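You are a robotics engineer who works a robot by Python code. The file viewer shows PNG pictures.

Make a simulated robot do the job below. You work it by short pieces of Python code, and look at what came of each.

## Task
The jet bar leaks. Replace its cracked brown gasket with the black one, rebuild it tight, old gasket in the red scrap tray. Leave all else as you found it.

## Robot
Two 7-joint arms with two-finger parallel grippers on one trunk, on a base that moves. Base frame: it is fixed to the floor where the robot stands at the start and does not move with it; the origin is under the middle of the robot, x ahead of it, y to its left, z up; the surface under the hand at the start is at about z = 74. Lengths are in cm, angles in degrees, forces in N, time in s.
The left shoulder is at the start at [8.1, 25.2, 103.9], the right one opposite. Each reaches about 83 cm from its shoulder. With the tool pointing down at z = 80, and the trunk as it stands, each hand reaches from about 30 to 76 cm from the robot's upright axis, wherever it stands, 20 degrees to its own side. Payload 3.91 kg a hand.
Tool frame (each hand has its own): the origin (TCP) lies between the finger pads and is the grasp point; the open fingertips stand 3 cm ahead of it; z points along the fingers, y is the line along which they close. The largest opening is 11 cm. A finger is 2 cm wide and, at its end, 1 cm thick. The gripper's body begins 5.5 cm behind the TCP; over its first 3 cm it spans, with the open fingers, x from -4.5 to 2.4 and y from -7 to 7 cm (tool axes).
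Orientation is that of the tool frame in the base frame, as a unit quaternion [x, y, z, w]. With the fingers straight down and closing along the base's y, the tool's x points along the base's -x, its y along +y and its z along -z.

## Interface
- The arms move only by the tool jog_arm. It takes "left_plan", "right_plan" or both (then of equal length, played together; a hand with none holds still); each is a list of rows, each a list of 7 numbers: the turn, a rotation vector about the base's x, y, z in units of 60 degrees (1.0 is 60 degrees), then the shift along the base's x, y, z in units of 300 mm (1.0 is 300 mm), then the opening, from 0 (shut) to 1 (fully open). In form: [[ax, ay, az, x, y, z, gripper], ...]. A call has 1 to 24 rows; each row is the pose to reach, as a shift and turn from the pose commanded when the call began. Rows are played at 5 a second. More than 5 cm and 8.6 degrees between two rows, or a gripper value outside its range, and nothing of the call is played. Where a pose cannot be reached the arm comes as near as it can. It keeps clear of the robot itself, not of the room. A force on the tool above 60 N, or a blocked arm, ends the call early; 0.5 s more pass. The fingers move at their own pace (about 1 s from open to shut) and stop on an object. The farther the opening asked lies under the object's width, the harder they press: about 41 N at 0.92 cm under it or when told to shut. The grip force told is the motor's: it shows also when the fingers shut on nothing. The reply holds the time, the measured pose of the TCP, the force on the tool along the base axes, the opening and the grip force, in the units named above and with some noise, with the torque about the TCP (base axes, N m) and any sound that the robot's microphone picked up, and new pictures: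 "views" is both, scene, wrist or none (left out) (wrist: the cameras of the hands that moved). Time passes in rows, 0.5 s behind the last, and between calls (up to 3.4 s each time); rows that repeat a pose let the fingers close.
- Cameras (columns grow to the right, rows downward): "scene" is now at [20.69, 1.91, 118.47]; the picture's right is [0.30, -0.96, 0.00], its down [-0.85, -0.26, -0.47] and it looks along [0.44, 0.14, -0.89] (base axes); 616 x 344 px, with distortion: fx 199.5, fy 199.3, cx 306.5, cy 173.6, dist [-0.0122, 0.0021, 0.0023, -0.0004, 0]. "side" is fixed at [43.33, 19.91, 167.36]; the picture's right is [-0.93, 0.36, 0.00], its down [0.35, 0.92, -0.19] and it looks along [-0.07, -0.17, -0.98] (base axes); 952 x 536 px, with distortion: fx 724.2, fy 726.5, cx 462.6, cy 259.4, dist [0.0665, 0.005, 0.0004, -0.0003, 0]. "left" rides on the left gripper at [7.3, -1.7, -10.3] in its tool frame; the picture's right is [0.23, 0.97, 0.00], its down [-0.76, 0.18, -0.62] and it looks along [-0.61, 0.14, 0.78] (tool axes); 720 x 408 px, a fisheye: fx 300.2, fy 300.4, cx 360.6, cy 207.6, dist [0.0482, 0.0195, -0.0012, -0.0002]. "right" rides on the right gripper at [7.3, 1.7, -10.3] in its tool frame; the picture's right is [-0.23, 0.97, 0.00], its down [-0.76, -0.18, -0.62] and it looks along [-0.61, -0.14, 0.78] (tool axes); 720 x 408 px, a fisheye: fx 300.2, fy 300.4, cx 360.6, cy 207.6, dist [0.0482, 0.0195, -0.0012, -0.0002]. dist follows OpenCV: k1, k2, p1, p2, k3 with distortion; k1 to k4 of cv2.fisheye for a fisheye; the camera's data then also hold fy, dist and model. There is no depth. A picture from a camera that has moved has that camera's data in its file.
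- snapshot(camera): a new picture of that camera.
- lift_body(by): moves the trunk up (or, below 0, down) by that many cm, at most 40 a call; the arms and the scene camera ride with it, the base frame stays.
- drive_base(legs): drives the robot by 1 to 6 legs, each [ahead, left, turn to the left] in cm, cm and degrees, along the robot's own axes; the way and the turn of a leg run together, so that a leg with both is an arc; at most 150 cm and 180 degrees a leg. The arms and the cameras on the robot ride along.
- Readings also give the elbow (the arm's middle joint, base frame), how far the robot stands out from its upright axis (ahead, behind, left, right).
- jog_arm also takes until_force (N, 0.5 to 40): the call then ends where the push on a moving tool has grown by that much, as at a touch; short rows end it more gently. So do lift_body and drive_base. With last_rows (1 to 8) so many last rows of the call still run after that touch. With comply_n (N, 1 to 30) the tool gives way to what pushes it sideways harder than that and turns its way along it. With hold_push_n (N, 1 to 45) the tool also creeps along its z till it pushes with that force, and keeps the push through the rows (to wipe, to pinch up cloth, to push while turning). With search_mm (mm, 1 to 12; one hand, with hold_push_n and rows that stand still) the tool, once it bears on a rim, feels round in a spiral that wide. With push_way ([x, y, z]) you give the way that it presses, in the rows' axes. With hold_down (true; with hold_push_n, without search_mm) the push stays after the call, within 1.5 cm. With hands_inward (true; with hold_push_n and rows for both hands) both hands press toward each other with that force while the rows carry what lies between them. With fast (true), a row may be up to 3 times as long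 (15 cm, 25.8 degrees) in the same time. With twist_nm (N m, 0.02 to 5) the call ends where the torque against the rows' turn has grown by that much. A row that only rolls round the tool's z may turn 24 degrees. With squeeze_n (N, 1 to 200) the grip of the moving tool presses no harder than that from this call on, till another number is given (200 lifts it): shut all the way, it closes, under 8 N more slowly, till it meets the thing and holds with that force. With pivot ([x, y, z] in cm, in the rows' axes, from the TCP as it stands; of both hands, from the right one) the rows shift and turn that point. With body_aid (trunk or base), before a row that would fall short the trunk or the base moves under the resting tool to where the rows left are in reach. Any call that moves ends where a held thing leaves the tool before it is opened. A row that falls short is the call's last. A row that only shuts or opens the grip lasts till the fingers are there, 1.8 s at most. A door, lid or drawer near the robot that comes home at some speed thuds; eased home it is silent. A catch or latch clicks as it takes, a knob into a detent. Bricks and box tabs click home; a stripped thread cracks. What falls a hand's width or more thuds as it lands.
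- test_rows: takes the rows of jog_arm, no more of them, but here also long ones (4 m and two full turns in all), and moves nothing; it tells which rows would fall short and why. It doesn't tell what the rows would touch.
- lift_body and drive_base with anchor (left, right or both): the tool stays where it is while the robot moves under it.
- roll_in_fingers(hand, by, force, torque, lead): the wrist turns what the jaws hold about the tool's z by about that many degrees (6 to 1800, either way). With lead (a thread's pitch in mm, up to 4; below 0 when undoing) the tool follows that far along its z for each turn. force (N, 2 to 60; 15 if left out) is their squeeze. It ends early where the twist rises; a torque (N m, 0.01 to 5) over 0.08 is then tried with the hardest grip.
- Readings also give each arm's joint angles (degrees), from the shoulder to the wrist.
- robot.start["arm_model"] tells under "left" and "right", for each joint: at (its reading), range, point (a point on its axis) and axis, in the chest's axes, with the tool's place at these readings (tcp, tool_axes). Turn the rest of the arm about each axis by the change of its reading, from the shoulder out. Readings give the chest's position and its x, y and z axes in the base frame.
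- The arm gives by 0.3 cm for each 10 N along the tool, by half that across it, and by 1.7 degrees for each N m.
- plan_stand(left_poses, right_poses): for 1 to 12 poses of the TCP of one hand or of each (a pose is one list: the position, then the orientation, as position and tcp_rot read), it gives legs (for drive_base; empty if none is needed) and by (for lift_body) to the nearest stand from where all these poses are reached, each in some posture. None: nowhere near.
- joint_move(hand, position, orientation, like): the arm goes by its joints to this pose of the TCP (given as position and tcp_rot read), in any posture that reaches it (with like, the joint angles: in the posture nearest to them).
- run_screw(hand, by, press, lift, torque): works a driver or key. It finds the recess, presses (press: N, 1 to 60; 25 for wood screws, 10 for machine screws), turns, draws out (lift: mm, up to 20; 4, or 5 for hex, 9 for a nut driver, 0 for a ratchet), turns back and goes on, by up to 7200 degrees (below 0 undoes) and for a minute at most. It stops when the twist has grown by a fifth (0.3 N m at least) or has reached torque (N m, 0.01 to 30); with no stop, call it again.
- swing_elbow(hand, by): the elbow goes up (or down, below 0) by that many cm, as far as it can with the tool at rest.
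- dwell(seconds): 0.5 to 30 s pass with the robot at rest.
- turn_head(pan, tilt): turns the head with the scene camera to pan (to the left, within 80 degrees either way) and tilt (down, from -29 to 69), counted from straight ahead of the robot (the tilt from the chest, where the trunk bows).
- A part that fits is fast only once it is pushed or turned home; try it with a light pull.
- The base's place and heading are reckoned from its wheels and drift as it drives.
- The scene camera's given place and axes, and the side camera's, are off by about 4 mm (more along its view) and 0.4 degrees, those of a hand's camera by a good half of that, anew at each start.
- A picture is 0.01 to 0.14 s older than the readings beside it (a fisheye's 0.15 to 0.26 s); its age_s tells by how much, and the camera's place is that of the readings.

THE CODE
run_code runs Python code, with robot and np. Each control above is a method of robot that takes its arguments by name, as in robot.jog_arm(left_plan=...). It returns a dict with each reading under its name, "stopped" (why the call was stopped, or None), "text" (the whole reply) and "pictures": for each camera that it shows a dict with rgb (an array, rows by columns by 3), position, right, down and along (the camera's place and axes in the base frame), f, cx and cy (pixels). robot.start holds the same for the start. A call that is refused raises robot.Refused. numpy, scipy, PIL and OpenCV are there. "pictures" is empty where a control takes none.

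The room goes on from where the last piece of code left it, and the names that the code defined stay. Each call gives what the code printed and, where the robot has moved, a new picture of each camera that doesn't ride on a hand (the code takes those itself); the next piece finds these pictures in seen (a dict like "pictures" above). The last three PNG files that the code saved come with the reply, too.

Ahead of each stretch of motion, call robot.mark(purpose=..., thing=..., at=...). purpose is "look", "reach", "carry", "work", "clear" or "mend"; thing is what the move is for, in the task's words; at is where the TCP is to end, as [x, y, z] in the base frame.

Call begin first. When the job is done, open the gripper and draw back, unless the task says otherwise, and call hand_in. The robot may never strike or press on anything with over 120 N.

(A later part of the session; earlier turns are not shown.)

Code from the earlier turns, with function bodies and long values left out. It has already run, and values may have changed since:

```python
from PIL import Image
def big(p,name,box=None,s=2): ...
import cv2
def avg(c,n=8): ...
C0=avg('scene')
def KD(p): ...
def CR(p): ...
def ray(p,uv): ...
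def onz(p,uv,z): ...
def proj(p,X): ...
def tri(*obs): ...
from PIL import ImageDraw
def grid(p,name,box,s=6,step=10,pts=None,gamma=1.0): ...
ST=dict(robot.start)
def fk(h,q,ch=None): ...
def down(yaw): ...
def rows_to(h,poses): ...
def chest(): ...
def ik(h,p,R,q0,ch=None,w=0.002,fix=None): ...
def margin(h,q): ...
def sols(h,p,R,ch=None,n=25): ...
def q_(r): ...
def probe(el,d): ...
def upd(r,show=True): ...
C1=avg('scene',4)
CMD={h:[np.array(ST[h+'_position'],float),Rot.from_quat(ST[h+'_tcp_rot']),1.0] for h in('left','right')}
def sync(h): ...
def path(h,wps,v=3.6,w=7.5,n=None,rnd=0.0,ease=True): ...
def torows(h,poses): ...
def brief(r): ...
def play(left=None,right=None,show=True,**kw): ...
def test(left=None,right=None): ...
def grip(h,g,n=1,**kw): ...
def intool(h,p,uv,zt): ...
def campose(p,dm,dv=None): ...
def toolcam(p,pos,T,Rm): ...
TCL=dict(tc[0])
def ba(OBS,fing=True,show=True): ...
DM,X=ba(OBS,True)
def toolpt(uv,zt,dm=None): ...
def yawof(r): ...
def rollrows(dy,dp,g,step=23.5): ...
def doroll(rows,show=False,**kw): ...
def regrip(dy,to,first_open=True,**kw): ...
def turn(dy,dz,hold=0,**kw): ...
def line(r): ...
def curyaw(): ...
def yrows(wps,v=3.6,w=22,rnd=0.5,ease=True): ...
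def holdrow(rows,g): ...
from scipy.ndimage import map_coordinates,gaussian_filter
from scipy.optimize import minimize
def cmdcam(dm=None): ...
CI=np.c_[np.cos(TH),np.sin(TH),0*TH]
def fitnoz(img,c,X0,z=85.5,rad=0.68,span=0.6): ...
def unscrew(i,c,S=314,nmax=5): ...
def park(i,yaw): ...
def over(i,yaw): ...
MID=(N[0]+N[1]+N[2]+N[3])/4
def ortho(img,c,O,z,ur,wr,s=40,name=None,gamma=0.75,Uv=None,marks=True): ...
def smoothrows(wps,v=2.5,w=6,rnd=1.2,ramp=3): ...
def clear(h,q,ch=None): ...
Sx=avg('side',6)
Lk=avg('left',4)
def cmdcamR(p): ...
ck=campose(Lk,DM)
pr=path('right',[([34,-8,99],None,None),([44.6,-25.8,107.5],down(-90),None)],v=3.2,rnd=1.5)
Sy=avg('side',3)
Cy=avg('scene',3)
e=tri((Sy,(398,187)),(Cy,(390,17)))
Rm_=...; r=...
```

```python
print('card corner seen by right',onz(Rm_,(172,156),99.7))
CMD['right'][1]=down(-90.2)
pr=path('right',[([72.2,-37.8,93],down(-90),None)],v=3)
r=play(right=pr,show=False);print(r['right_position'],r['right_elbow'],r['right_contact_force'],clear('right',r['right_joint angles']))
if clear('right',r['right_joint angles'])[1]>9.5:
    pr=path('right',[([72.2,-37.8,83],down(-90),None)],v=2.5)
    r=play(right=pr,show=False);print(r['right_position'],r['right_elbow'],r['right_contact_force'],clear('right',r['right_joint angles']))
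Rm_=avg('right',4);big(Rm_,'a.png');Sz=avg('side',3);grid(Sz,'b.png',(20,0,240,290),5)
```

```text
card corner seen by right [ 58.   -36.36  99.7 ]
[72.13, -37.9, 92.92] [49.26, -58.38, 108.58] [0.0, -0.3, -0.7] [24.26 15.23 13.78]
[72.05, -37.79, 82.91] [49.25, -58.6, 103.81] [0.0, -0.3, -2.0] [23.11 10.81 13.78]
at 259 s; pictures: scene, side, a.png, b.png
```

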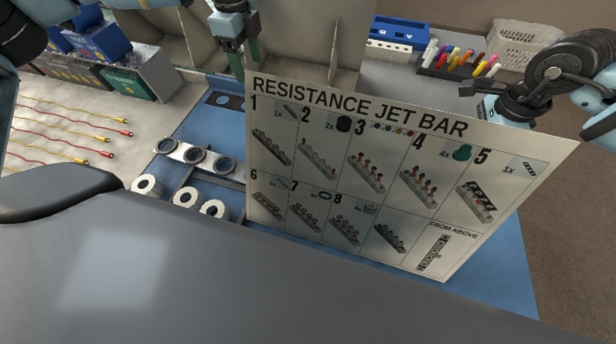

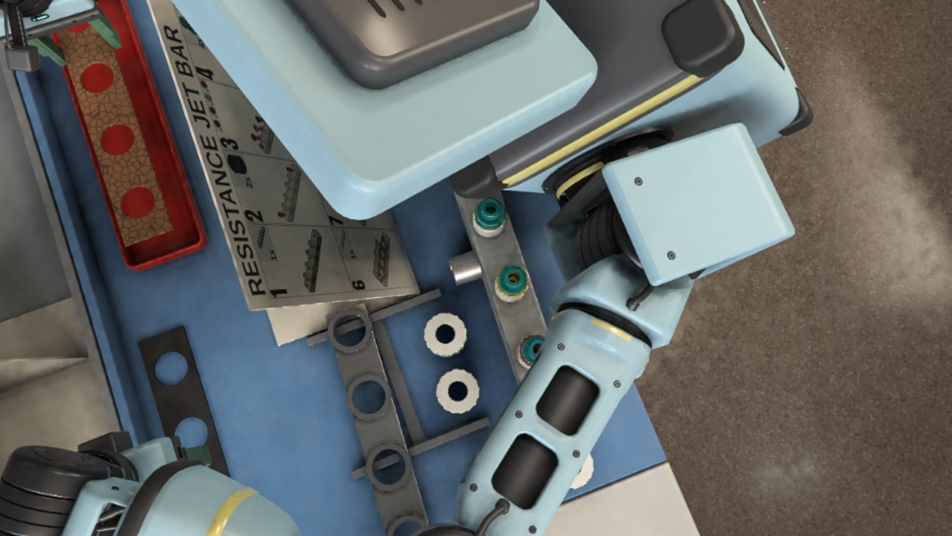

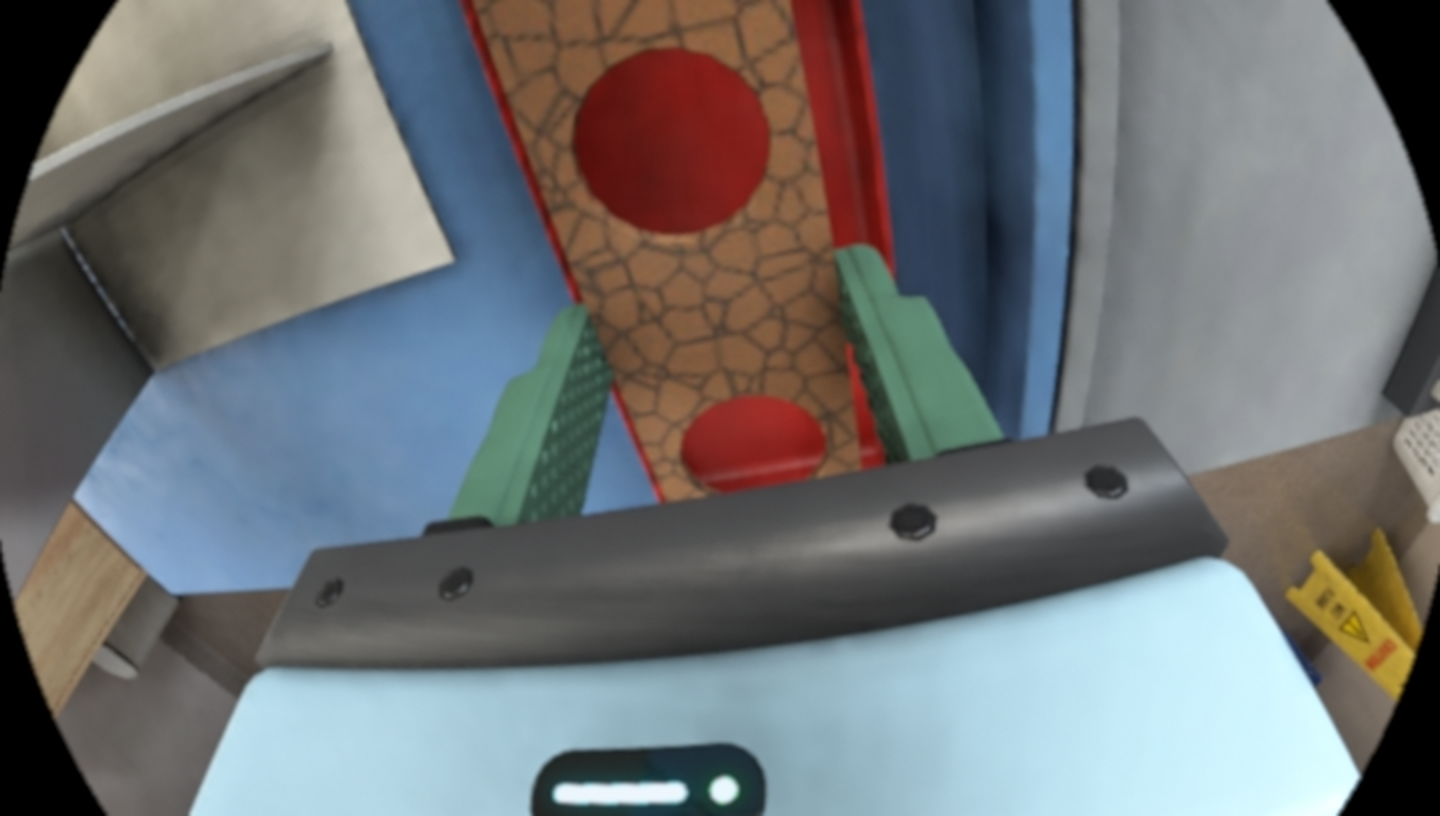

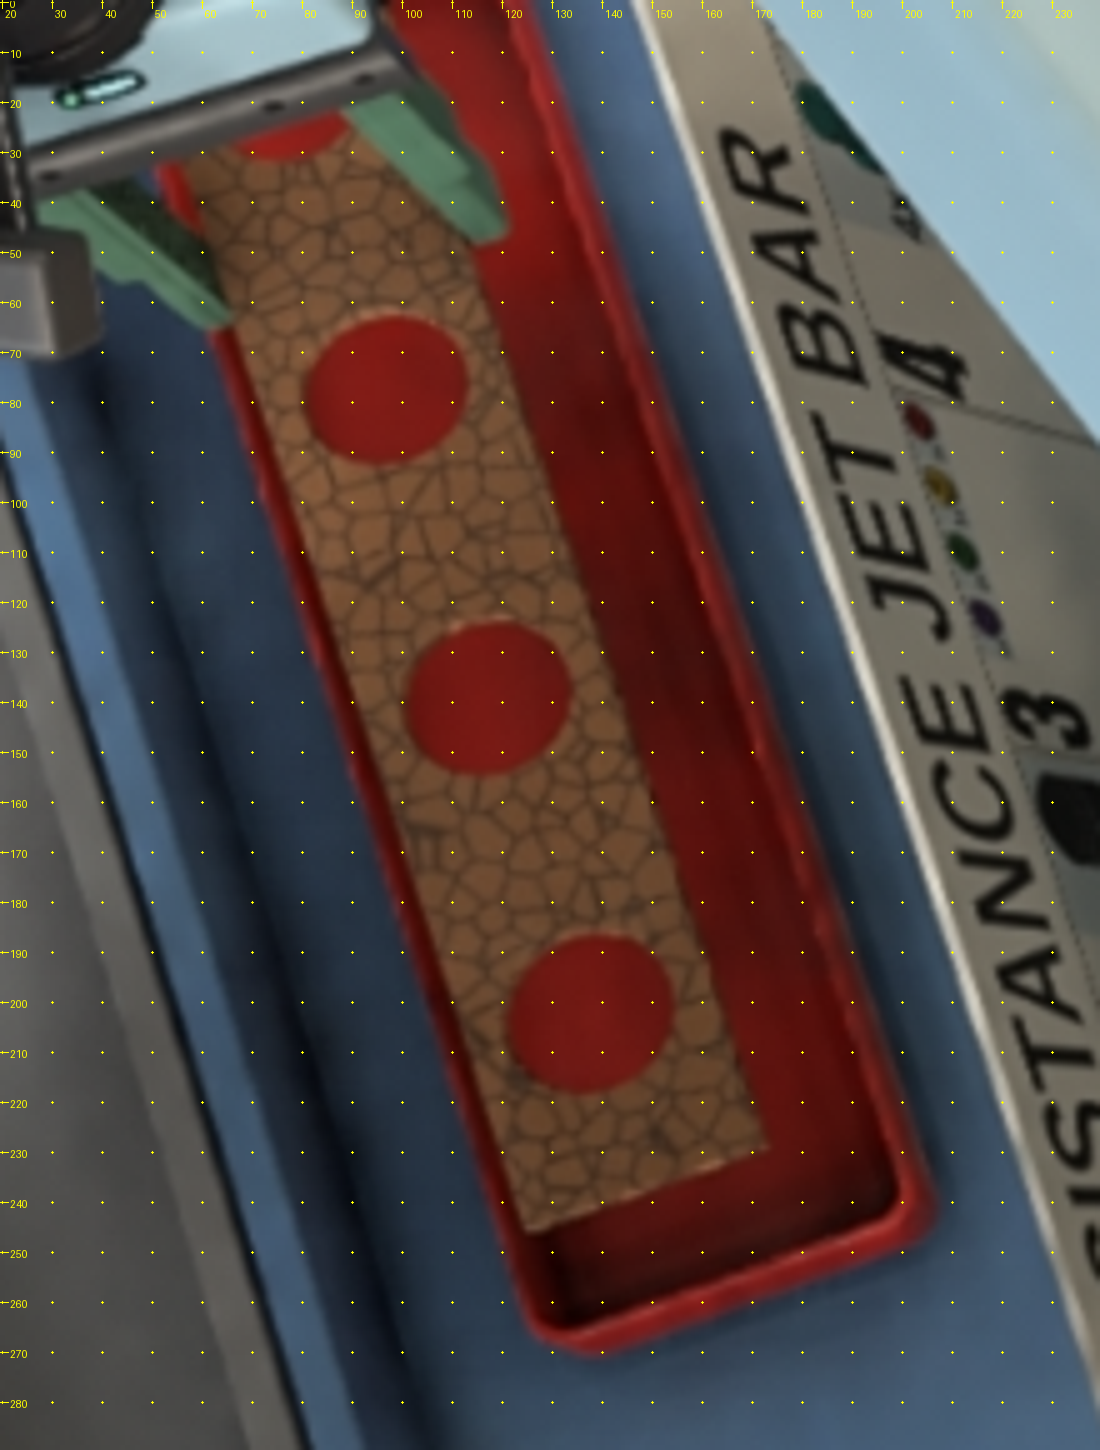

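```python
print('gasket end',onz(Sz,[(124.5,246),(173.5,229)],79.4),'grip',onz(Sz,[(66,63),(114,48)],80.0))
for z in(76,76.5,77,77.5,78):
    print(z,'side',onz(Sx,[(60,60),(137,40),(129,267),(201,243),(163,256),(44,2)],z)[:,:2].round(1).tolist(),'hand',onz(Rm_,[(443,100),(270,107),(437,232)],z)[:,:2].round(1).tolist())
```

```text
gasket end [[ 75.35 -11.97  79.4 ]
 [ 69.27 -11.92  79.4 ]] grip [[ 75.08 -36.88  80.  ]
 [ 68.99 -36.82  80.  ]]
76 side [[77.1, -40.1], [67.0, -39.5], [76.8, -10.4], [67.6, -10.2], [72.5, -10.2], [76.7, -48.7]] hand [[77.4, -37.1], [67.2, -35.1], [76.1, -47.8]]
76.5 side [[77.0, -39.8], [66.9, -39.2], [76.6, -10.2], [67.5, -10.0], [72.4, -10.1], [76.6, -48.3]] hand [[77.3, -36.9], [67.4, -34.9], [76.0, -47.3]]
77 side [[76.8, -39.5], [66.8, -38.8], [76.5, -10.1], [67.3, -9.8], [72.2, -9.9], [76.4, -48.0]] hand [[77.2, -36.7], [67.6, -34.8], [76.0, -46.8]]
77.5 side [[76.6, -39.2], [66.6, -38.5], [76.3, -9.9], [67.2, -9.7], [72.0, -9.8], [76.2, -47.6]] hand [[77.1, -36.5], [67.8, -34.7], [75.9, -46.3]]
78 side [[76.4, -38.8], [66.5, -38.2], [76.1, -9.7], [67.1, -9.5], [71.9, -9.6], [76.0, -47.2]] hand [[77.0, -36.3], [68.0, -34.5], [75.8, -45.8]]
at 259 s; pictures: none, as the robot has not moved
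```

```python
pr=path('right',[([72.2,-37.6,80],down(-89.7),None)],v=1.2,ease=False)+[(np.array([72.2,-37.6,z]),down(-89.7),0.35) for z in(79.5,79.0,78.6,78.2,77.9)]
r=play(right=pr,until_force=3);print(clear('right',r['right_joint angles']))
robot.mark(purpose='clear',thing='cracked brown gasket',at=[72.2,-37.6,107])
r=grip('right',0.585)
Rm_=avg('right',2);big(Rm_,'a.png')
```

```text
t=261.3 stopped=None
left p=[75.42, 15.76, 90.4] yaw=-90.0 z=[-0.006, -0.003, -1.0] F=[1.0, 0.0, 0.0] T=[-0.01, 0.01, 0.03] gap=7.46 grip=0.1 q=[135.4, 42.0, -97.6, 81.6, 98.6, -91.5, -50.6]
right p=[72.15, -37.62, 77.81] yaw=-89.8 z=[-0.001, 0.001, -1.0] F=[0.0, 1.0, -0.1] T=[-0.07, 0.02, 0.01] gap=5.82 grip=22.3 q=[121.6, 43.0, -97.6, 90.7, -91.8, 80.9, -42.4]
right joints allow a turn about the tool's z of: [210.0, -130.0]
[22.23 10.44 14.13]
t=262.0 stopped=None
left p=[75.42, 15.76, 90.4] yaw=-90.0 z=[-0.006, -0.003, -1.0] F=[0.9, -0.7, 0.2] T=[0.03, 0.01, -0.03] gap=7.46 grip=0.0 q=[135.4, 42.0, -97.6, 81.6, 98.6, -91.5, -50.6]
right p=[72.13, -37.63, 77.83] yaw=-89.8 z=[-0.001, 0.001, -1.0] F=[0.2, -0.3, 0.1] T=[-0.02, 0.04, 0.01] gap=6.41 grip=0.0 q=[121.6, 43.1, -97.6, 90.8, -91.8, 80.9, -42.4]
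left_mean force: [0.27, 0.02, -0.26]
right_mean force: [0.05, 0.29, -0.16]
right joints allow a turn about the tool's z of: [210.0, -130.0]
at 262 s; pictures: scene, side, a.png
```

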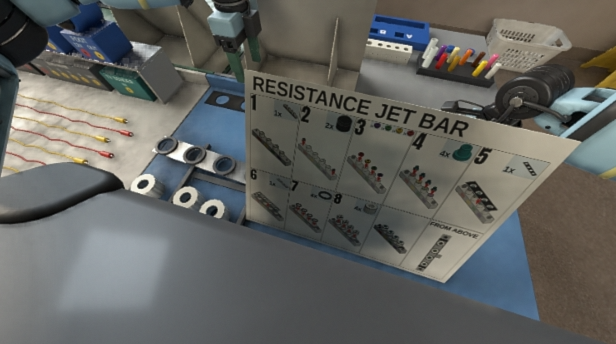

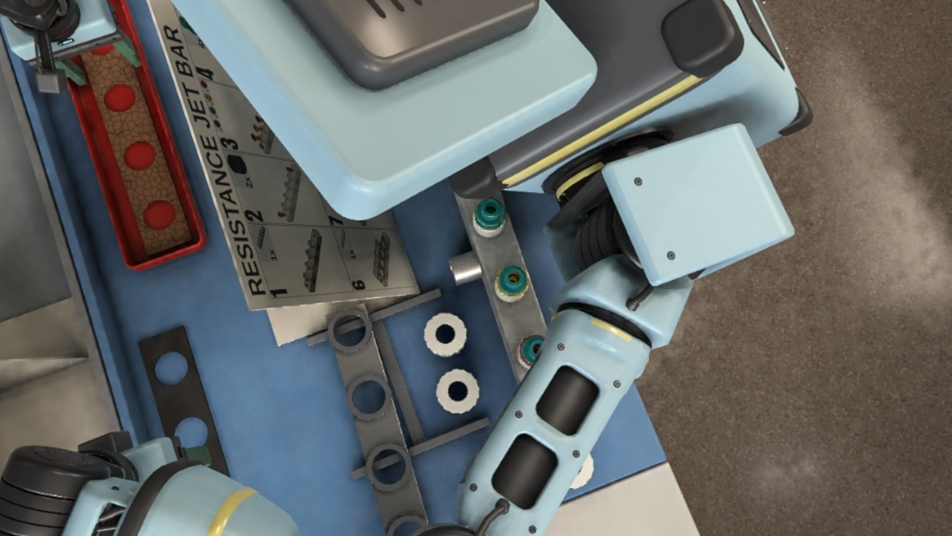

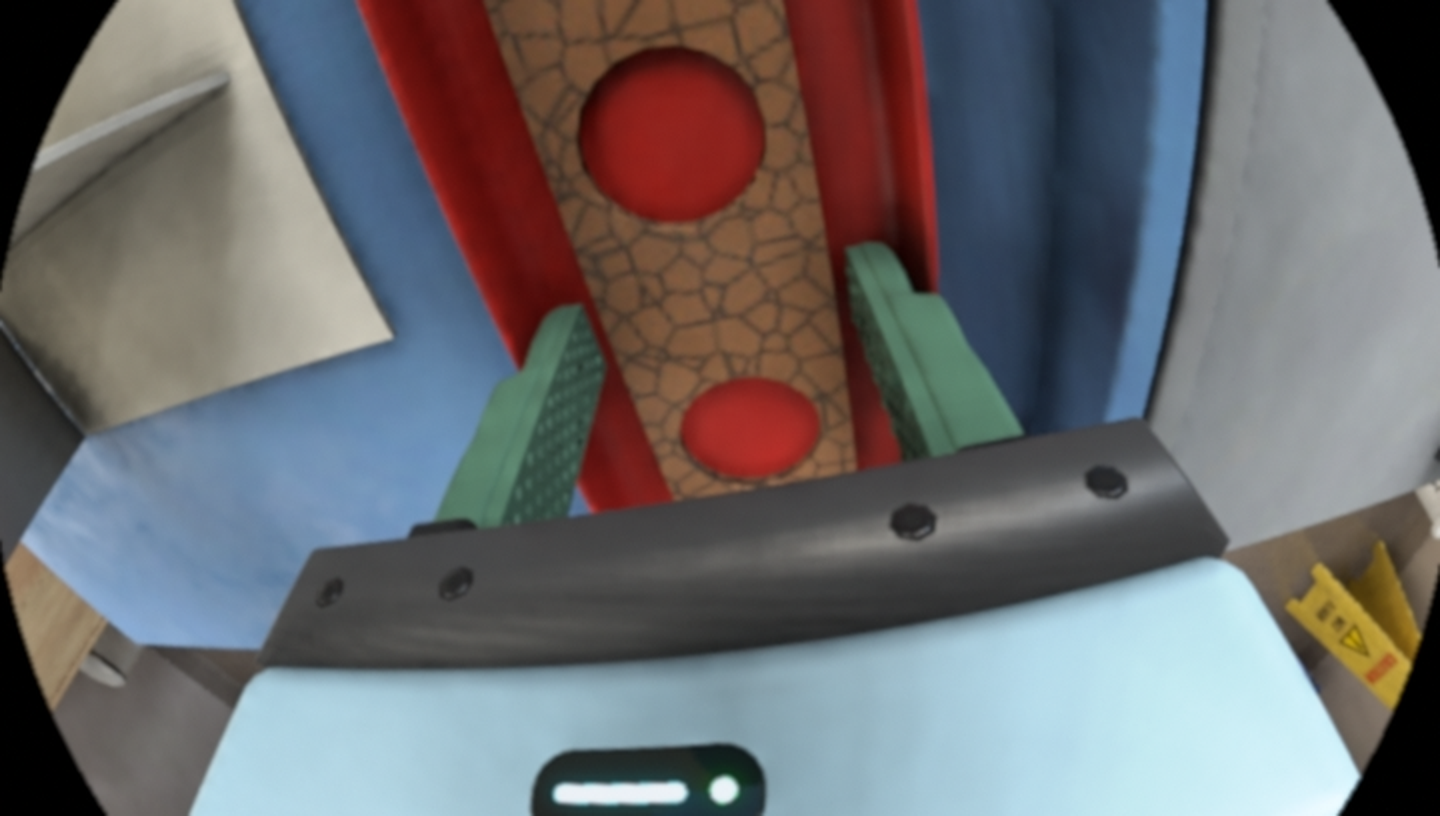

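```python
def fitcirc(img,c,X0,z,rad,sign=1,ch=2,span=0.5,mask=None,sig=0.7,dr=0.08,fixr=False):
    G=gaussian_filter(img[...,ch].astype(float),sig);ci=CI if mask is None else CI[mask]
    def val(P3): uv=proj(c,P3);return map_coordinates(G,[uv[:,1],uv[:,0]],order=1,mode='nearest')
    def cost(x):
        C=np.array([x[0],x[1],z]);r=x[2] if (len(x)>2 and not fixr) else rad
        d=val(C+(r+dr)*ci)-val(C+(r-dr)*ci)
        return -np.mean(np.tanh((abs(d) if sign==0 else sign*d)/40))
    best=min(((cost([X0[0]+a,X0[1]+b]),X0[0]+a,X0[1]+b) for a in np.arange(-span,span+.01,0.08) for b in np.arange(-span,span+.01,0.08)))
    s=minimize(cost,[best[1],best[2],rad],method='Nelder-Mead',options=dict(initial_simplex=np.array([best[1],best[2],rad])+np.r_[np.zeros((1,3)),0.05*np.eye(3)],xatol=1e-3,fatol=1e-5))
    return np.array([s.x[0],s.x[1],z,s.x[2],-s.fun])
Lm=avg('left',6);cm=campose(Lm,DM)
print(Lm['position'],cmdcam()['position'],cm['position'])
for y in(20.6,12,3.4): print(fitcirc(Lm['rgb'],cm,[76.2,y],74.4,2.05,-1))
ortho(Lm['rgb'],cm,[76.2,16.3],74.4,(-20,9),(-5,10),50,'a.png',Uv=np.array([0,1.,0]),gamma=0.7);
```

```text
[ 73.59  23.1  100.75] [ 73.93  22.92 100.63] [ 73.74  22.94 100.71]
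[76.38 20.57 74.4   2.03  0.75]
[76.38 11.98 74.4   2.02  0.73]
[76.33  3.37 74.4   1.99  0.61]
at 262 s; pictures: a.png
```

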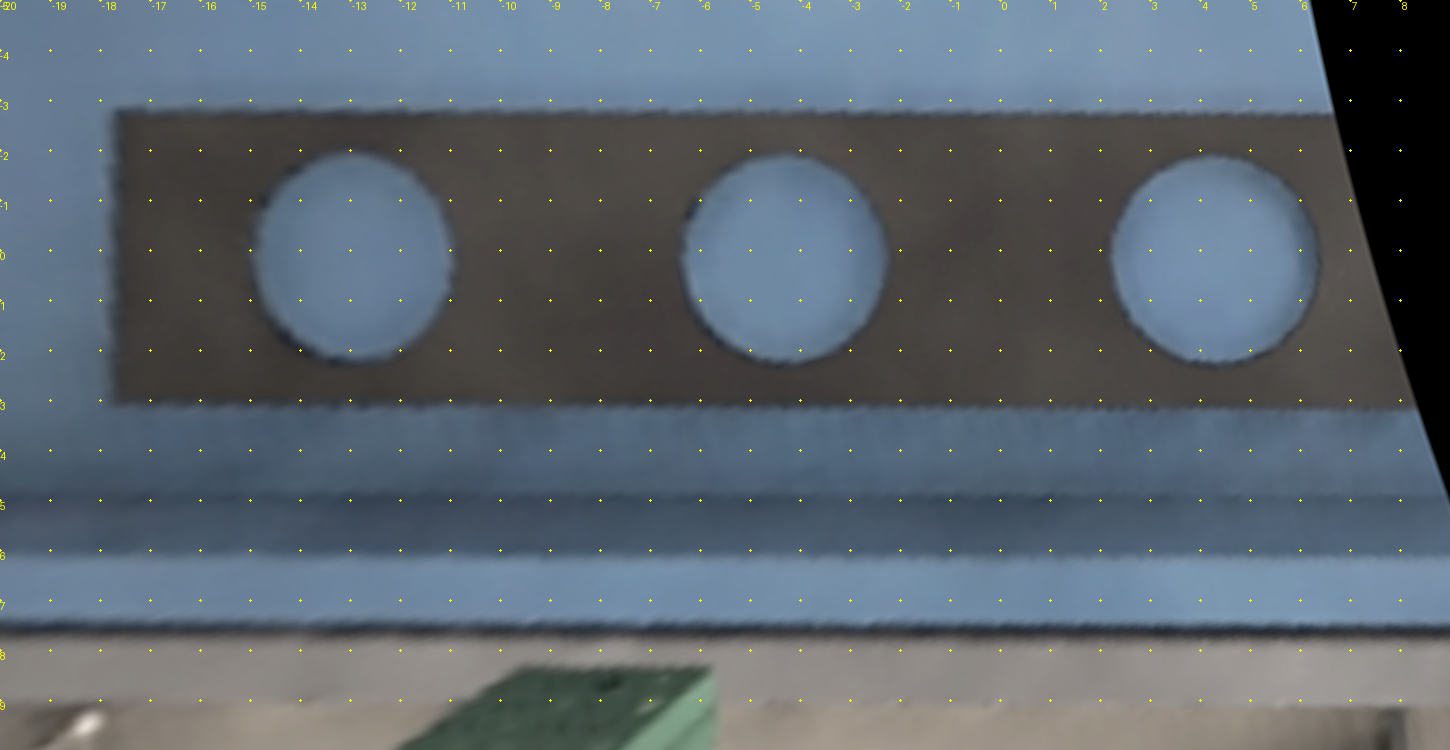

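```python
c=campose(TCL,DM);s=80
ys=np.arange(-7,7,1/s);zs=np.arange(-5,4,1/s);yy,zz=np.meshgrid(ys,zs)
uv=proj(c,np.c_[np.full(yy.size,0.95),yy.ravel(),zz.ravel()]).reshape(*yy.shape,2).astype(np.float32)
o=cv2.remap(Lm['rgb'],uv[...,0],uv[...,1],cv2.INTER_CUBIC);im=Image.fromarray(o);d=ImageDraw.Draw(im)
for y in range(-7,7):
    d.text(((y+7)*s,0),str(y),fill='yellow')
    for z in range(-5,4): X_,Y_=(y+7)*s,(z+5)*s;d.ellipse([X_-1.5,Y_-1.5,X_+1.5,Y_+1.5],fill='yellow');d.text((0,Y_),str(z),fill='yellow')
im.save('a.png');print(ST['left_finger_gap'])
```

```text
7.46
at 262 s; pictures: a.png
```

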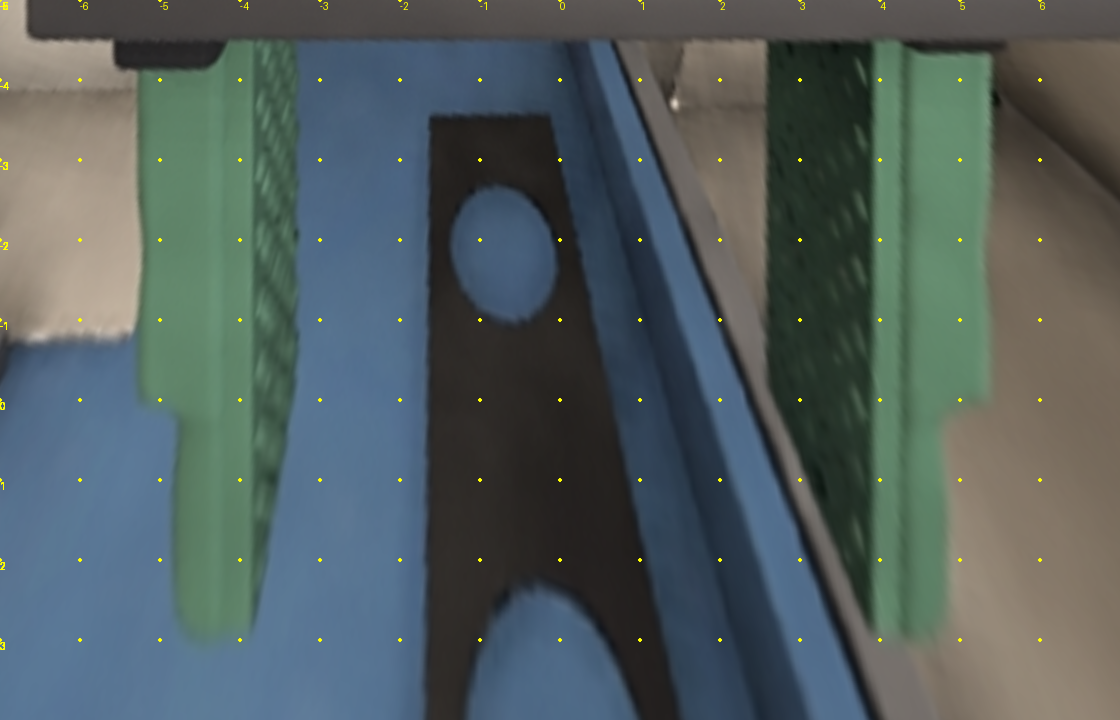

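```python
robot.mark(purpose='reach',thing='new black gasket',at=[76.35,16.27,77.0])
CMD['left'][1]=down(-90)
pr=path('right',[([72.2,-37.6,107.3],down(-90),None)],v=3)
pl=path('left',[([76.3,16.27,81.6],down(-90.2),0.568)],n=len(pr))
test(left=pl,right=pr)
r=play(left=pl,right=pr);print(r['right_elbow'],clear('left',r['left_joint angles']),clear('right',r['right_joint angles']))
Ln=avg('left',6);cn=cmdcam()
print(cn['position'],campose(Ln,DM)['position'])
for y in(20.6,12,3.4): print(fitcirc(Ln['rgb'],cn,[76.3,y],74.3,2.05,-1))
ortho(Ln['rgb'],cn,CMD['left'][0],74.3,(-8,8),(-4,9),90,'a.png',Uv=np.array([0,1.,0]),gamma=0.7);big(Ln,'b.png')
```

```text
every row is in reach
t=264.7 stopped=None
left p=[76.35, 16.37, 81.63] yaw=-90.2 z=[-0.007, -0.001, -1.0] F=[0.1, 0.4, -0.1] T=[0.03, 0.01, -0.04] gap=6.29 grip=0.1 q=[127.0, 41.5, -99.4, 79.7, 93.9, -83.2, -52.3]
right p=[72.09, -37.71, 107.39] yaw=-90.2 z=[-0.003, 0.003, -1.0] F=[-0.5, 0.1, 0.0] T=[0.01, 0.02, -0.01] gap=6.41 grip=0.0 q=[148.0, 36.7, -87.7, 76.6, -74.2, 110.4, -46.7]
left joints allow a turn about the tool's z of: [120.0, -220.0]
right joints allow a turn about the tool's z of: [220.0, -120.0]
[49.35, -55.25, 114.96] [26.64 18.34 20.37] [24.82 23.29 15.7 ]
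[74.77 23.41 91.86] [74.68 23.36 91.93]
[76.57 20.57 74.3   2.03  0.81]
[76.56 11.95 74.3   2.    0.83]
[76.48  3.95 74.3   1.36  0.2 ]
at 265 s; pictures: scene, side, a.png, b.png
```

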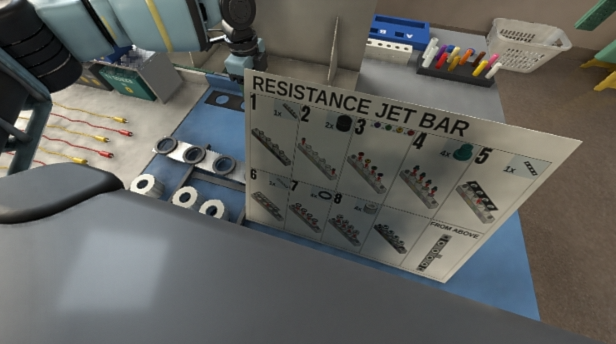

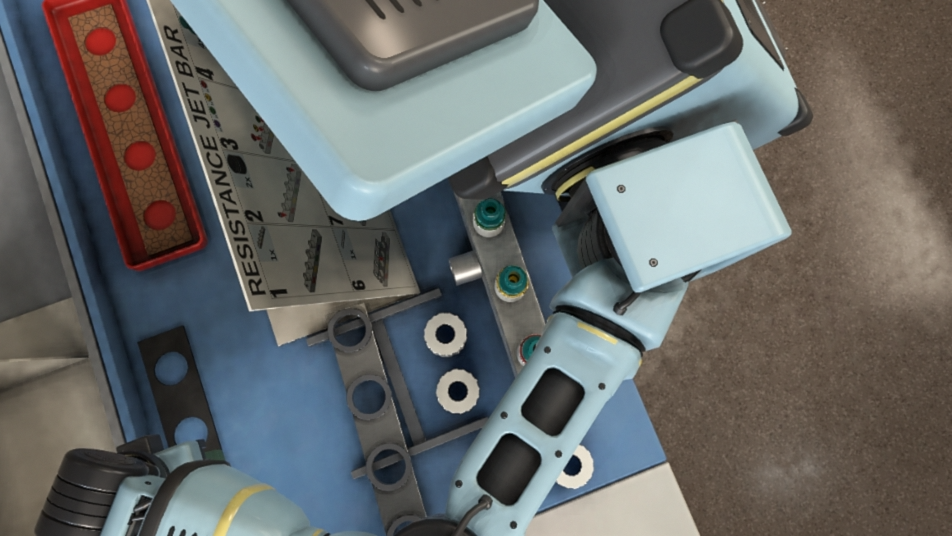

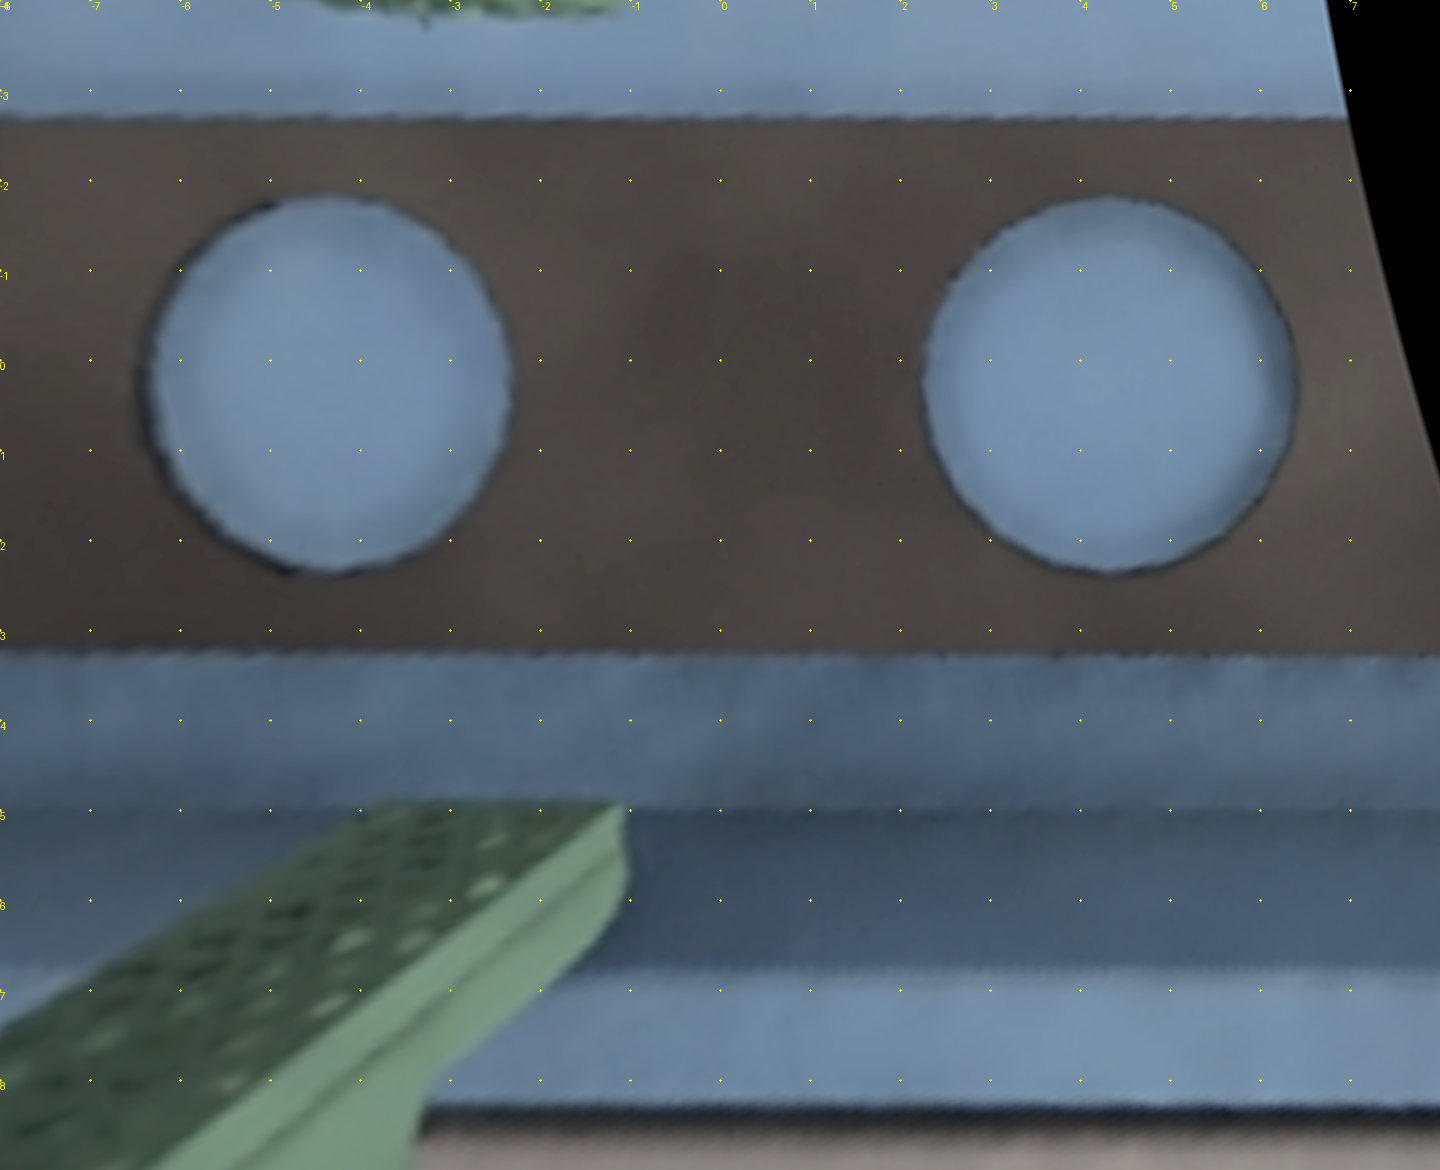

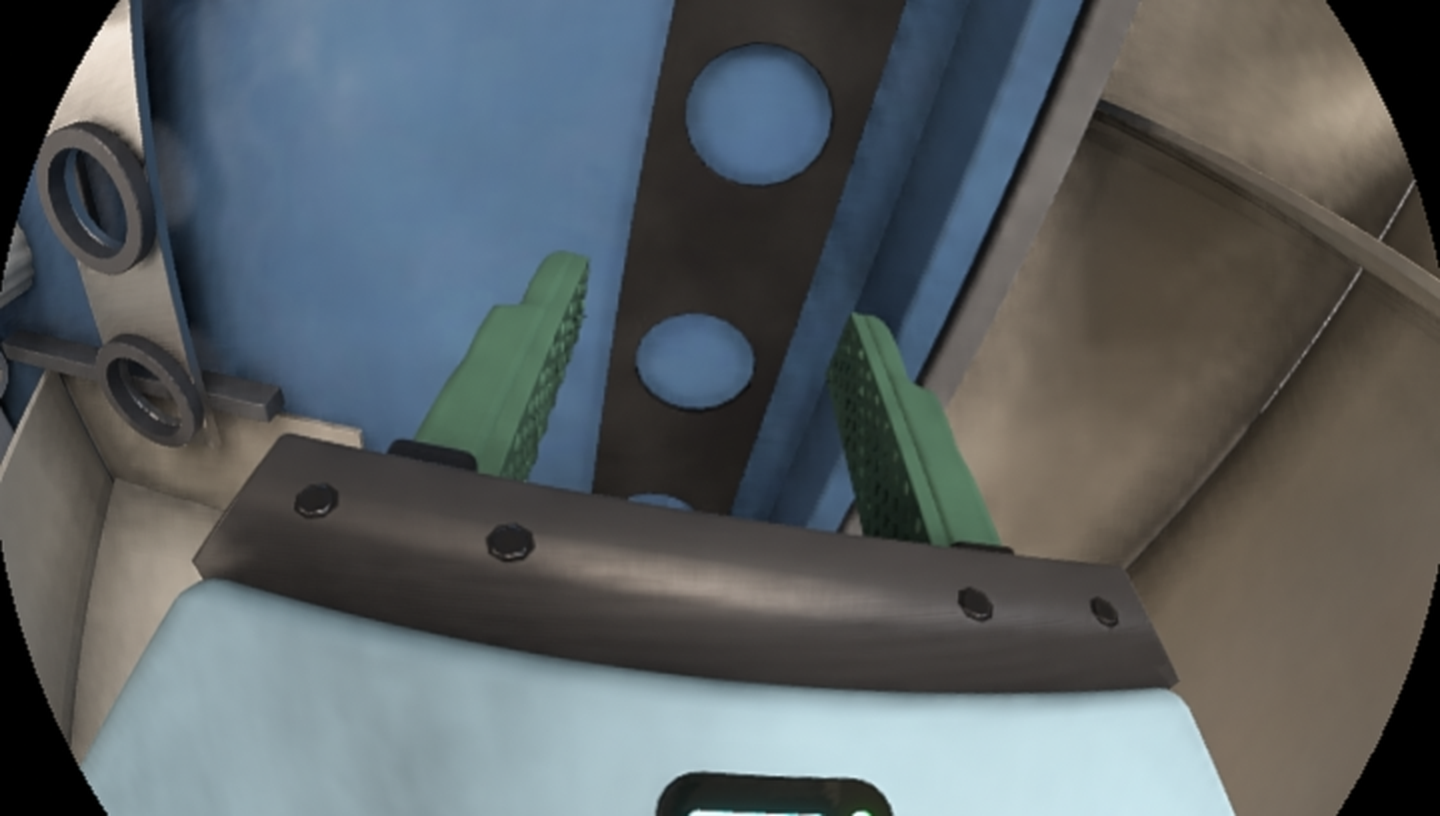

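```python
zs=[81.2,80.4,79.6,78.9,78.3,77.9,77.65,77.45,77.3,77.15,77.0,76.85,76.7]
r=play(left=[(np.array([76.52,16.27,z]),down(-90.15),0.568) for z in zs],until_force=2)
Lo=avg('left',4);grid(Lo,'a.png',(260,0,500,260),6,gamma=0.7)
```

```text
t=268.2 stopped=stopped in row 13 (left hand): the force on the tool changed by as much as was asked; the commanded pose now lies on the row's line, as far along as the tool got
left p=[76.49, 16.4, 77.07] yaw=-90.2 z=[-0.007, -0.001, -1.0] F=[-0.7, 1.1, 0.3] T=[0.0, 0.0, -0.03] gap=6.29 grip=0.1 q=[122.8, 40.3, -101.2, 77.5, 92.1, -78.3, -53.0]
right p=[72.1, -37.71, 107.36] yaw=-90.2 z=[-0.003, 0.003, -1.0] F=[0.1, 0.4, -0.2] T=[-0.02, 0.01, 0.0] gap=6.41 grip=0.1 q=[147.8, 36.8, -87.8, 76.8, -74.3, 110.1, -46.6]
left joints allow a turn about the tool's z of: [120.0, -220.0]
stopped in row 13 (left hand): the force on the tool changed by as much as was asked; the commanded pose now lies on the row's line, as far along as the tool got
at 268 s; pictures: scene, side, a.png
```

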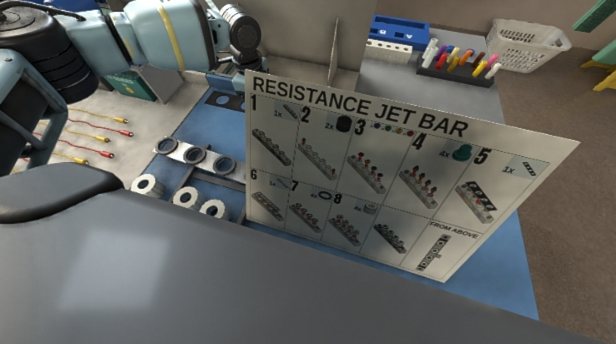

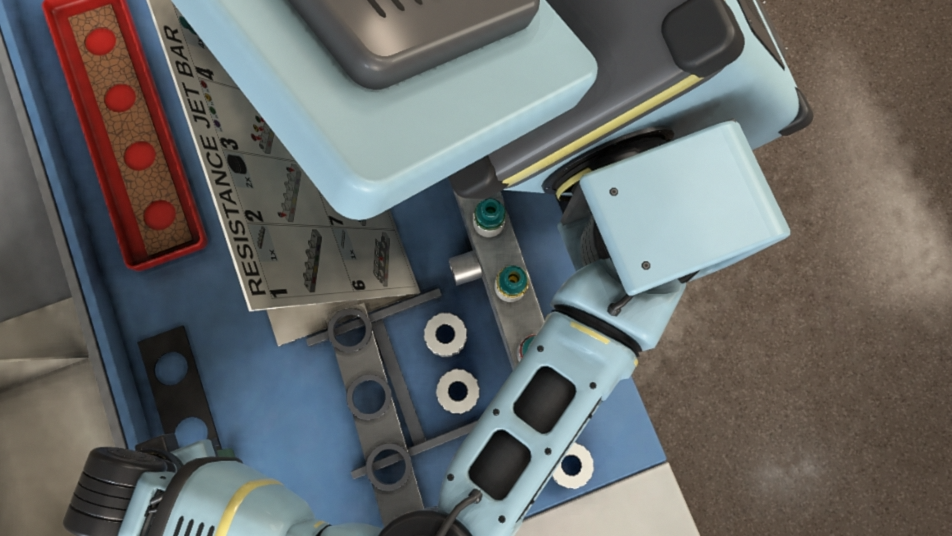

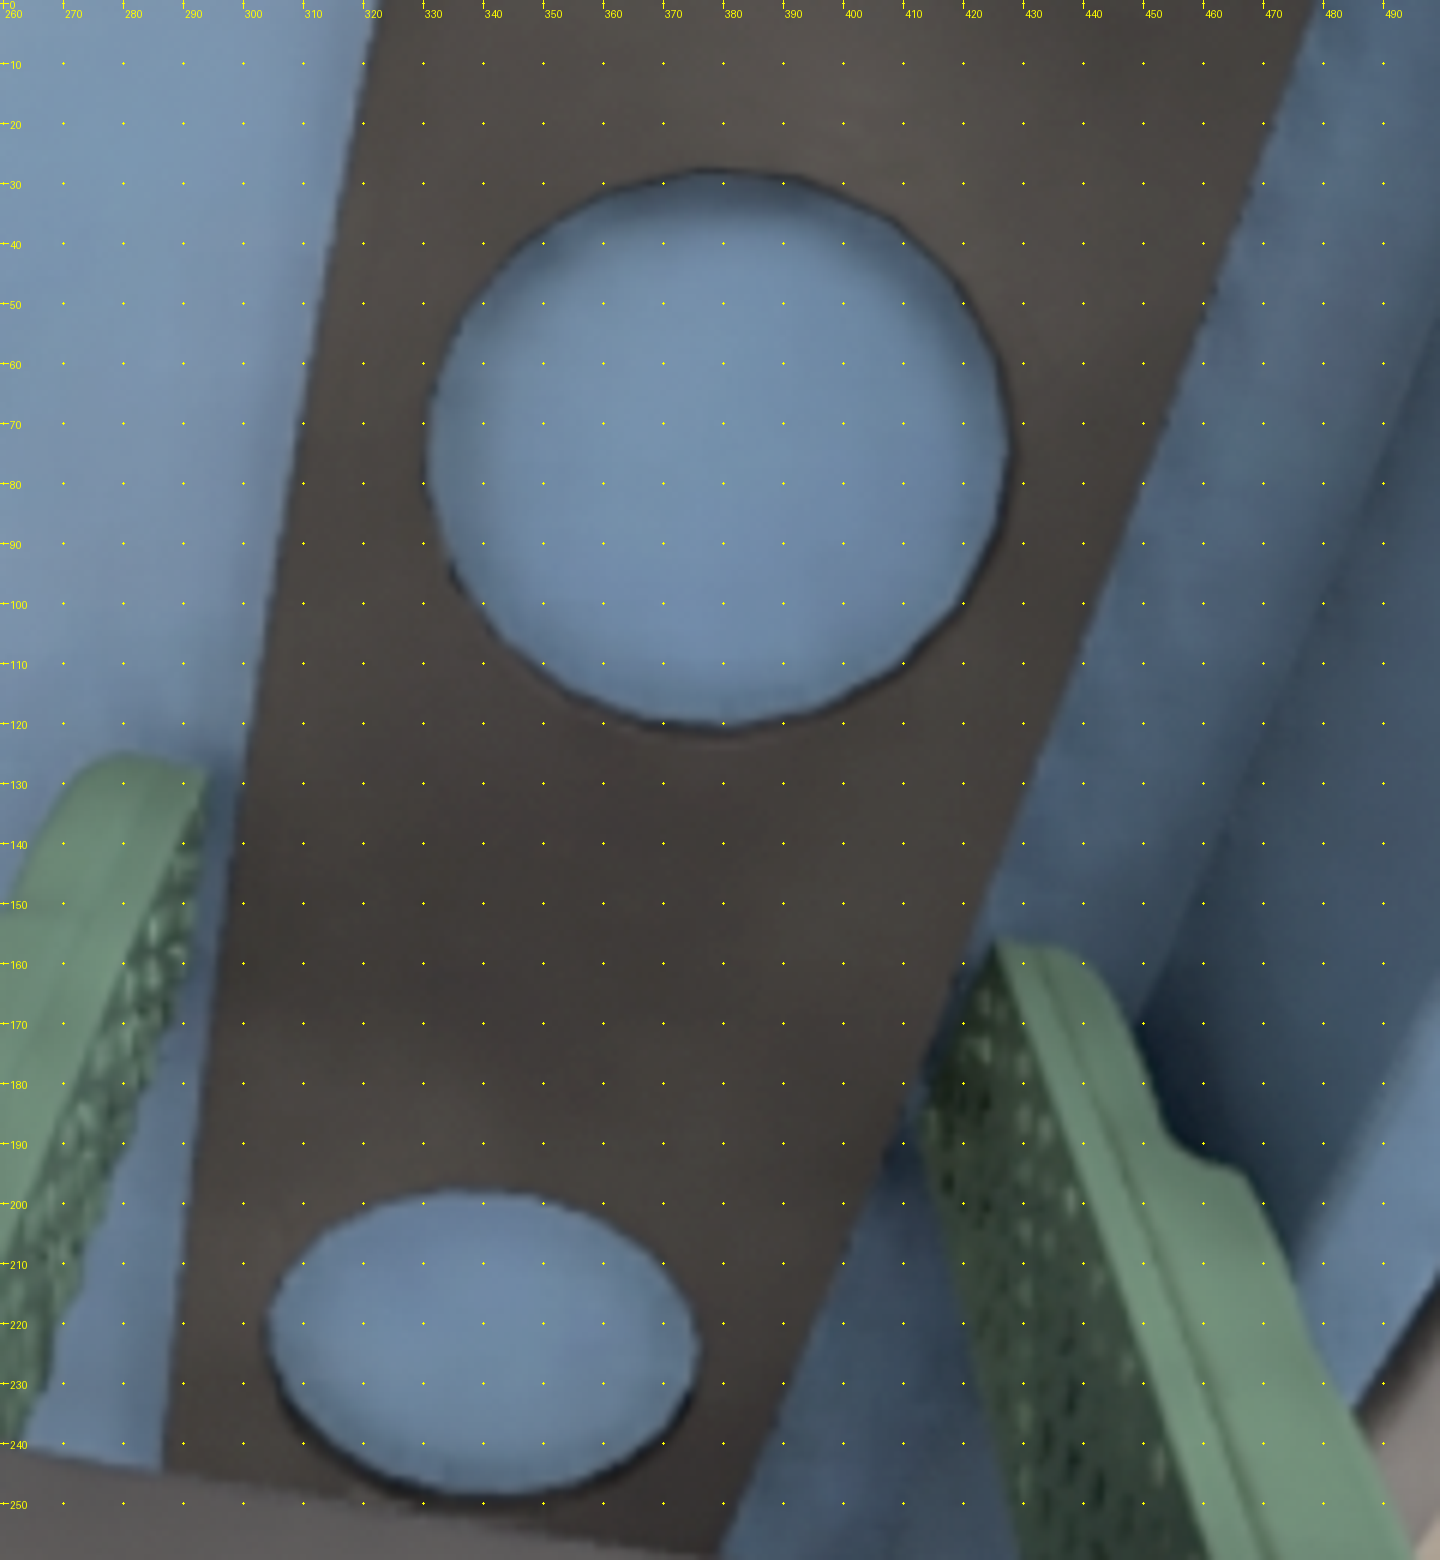

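```python
CMD['left'][0][:2]=[76.52,16.27];CMD['left'][1]=down(-90.15)
p=CMD['left'][0].copy()
r=play(left=[(p,CMD['left'][1],0.35)]*3,squeeze_n=32)
if 5.5<r['left_finger_gap']<6.05:
    robot.mark(purpose='carry',thing='new black gasket',at=list(MID+[0,0,81.5]))
    r=play(left=path('left',[(p+[-0.15,0,1.0],None,None),(p+[-0.6,0,5],None,None)],v=1.2))
Lp=avg('left',4);big(Lp,'a.png')
```

```text
t=269.5 stopped=None
left p=[76.48, 16.4, 77.08] yaw=-90.2 z=[-0.007, -0.001, -1.0] F=[0.2, 0.6, 0.1] T=[0.03, 0.0, 0.04] gap=5.82 grip=30.9 q=[122.8, 40.3, -101.2, 77.5, 92.1, -78.3, -53.0]
right p=[72.1, -37.71, 107.36] yaw=-90.2 z=[-0.003, 0.003, -1.0] F=[0.4, 0.5, 0.5] T=[0.0, 0.02, 0.02] gap=6.41 grip=0.2 q=[147.8, 36.8, -87.8, 76.8, -74.3, 110.1, -46.6]
left_mean force: [0.13, 0.03, 0.38]
right_mean force: [0.04, -0.17, -0.03]
left joints allow a turn about the tool's z of: [120.0, -220.0]
t=271.0 stopped=None
left p=[75.78, 16.33, 82.14] yaw=-90.2 z=[-0.007, -0.001, -1.0] F=[-0.2, 0.5, -1.4] T=[0.02, 0.02, 0.05] gap=5.82 grip=30.7 q=[126.8, 42.3, -98.7, 81.1, 93.5, -83.8, -51.7]
right p=[72.1, -37.71, 107.36] yaw=-90.2 z=[-0.003, 0.003, -1.0] F=[-0.4, 0.6, 0.5] T=[-0.05, 0.01, 0.0] gap=6.41 grip=0.0 q=[147.8, 36.8, -87.8, 76.8, -74.3, 110.1, -46.6]
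left joints allow a turn about the tool's z of: [120.0, -220.0]
at 271 s; pictures: scene, side, a.png
```

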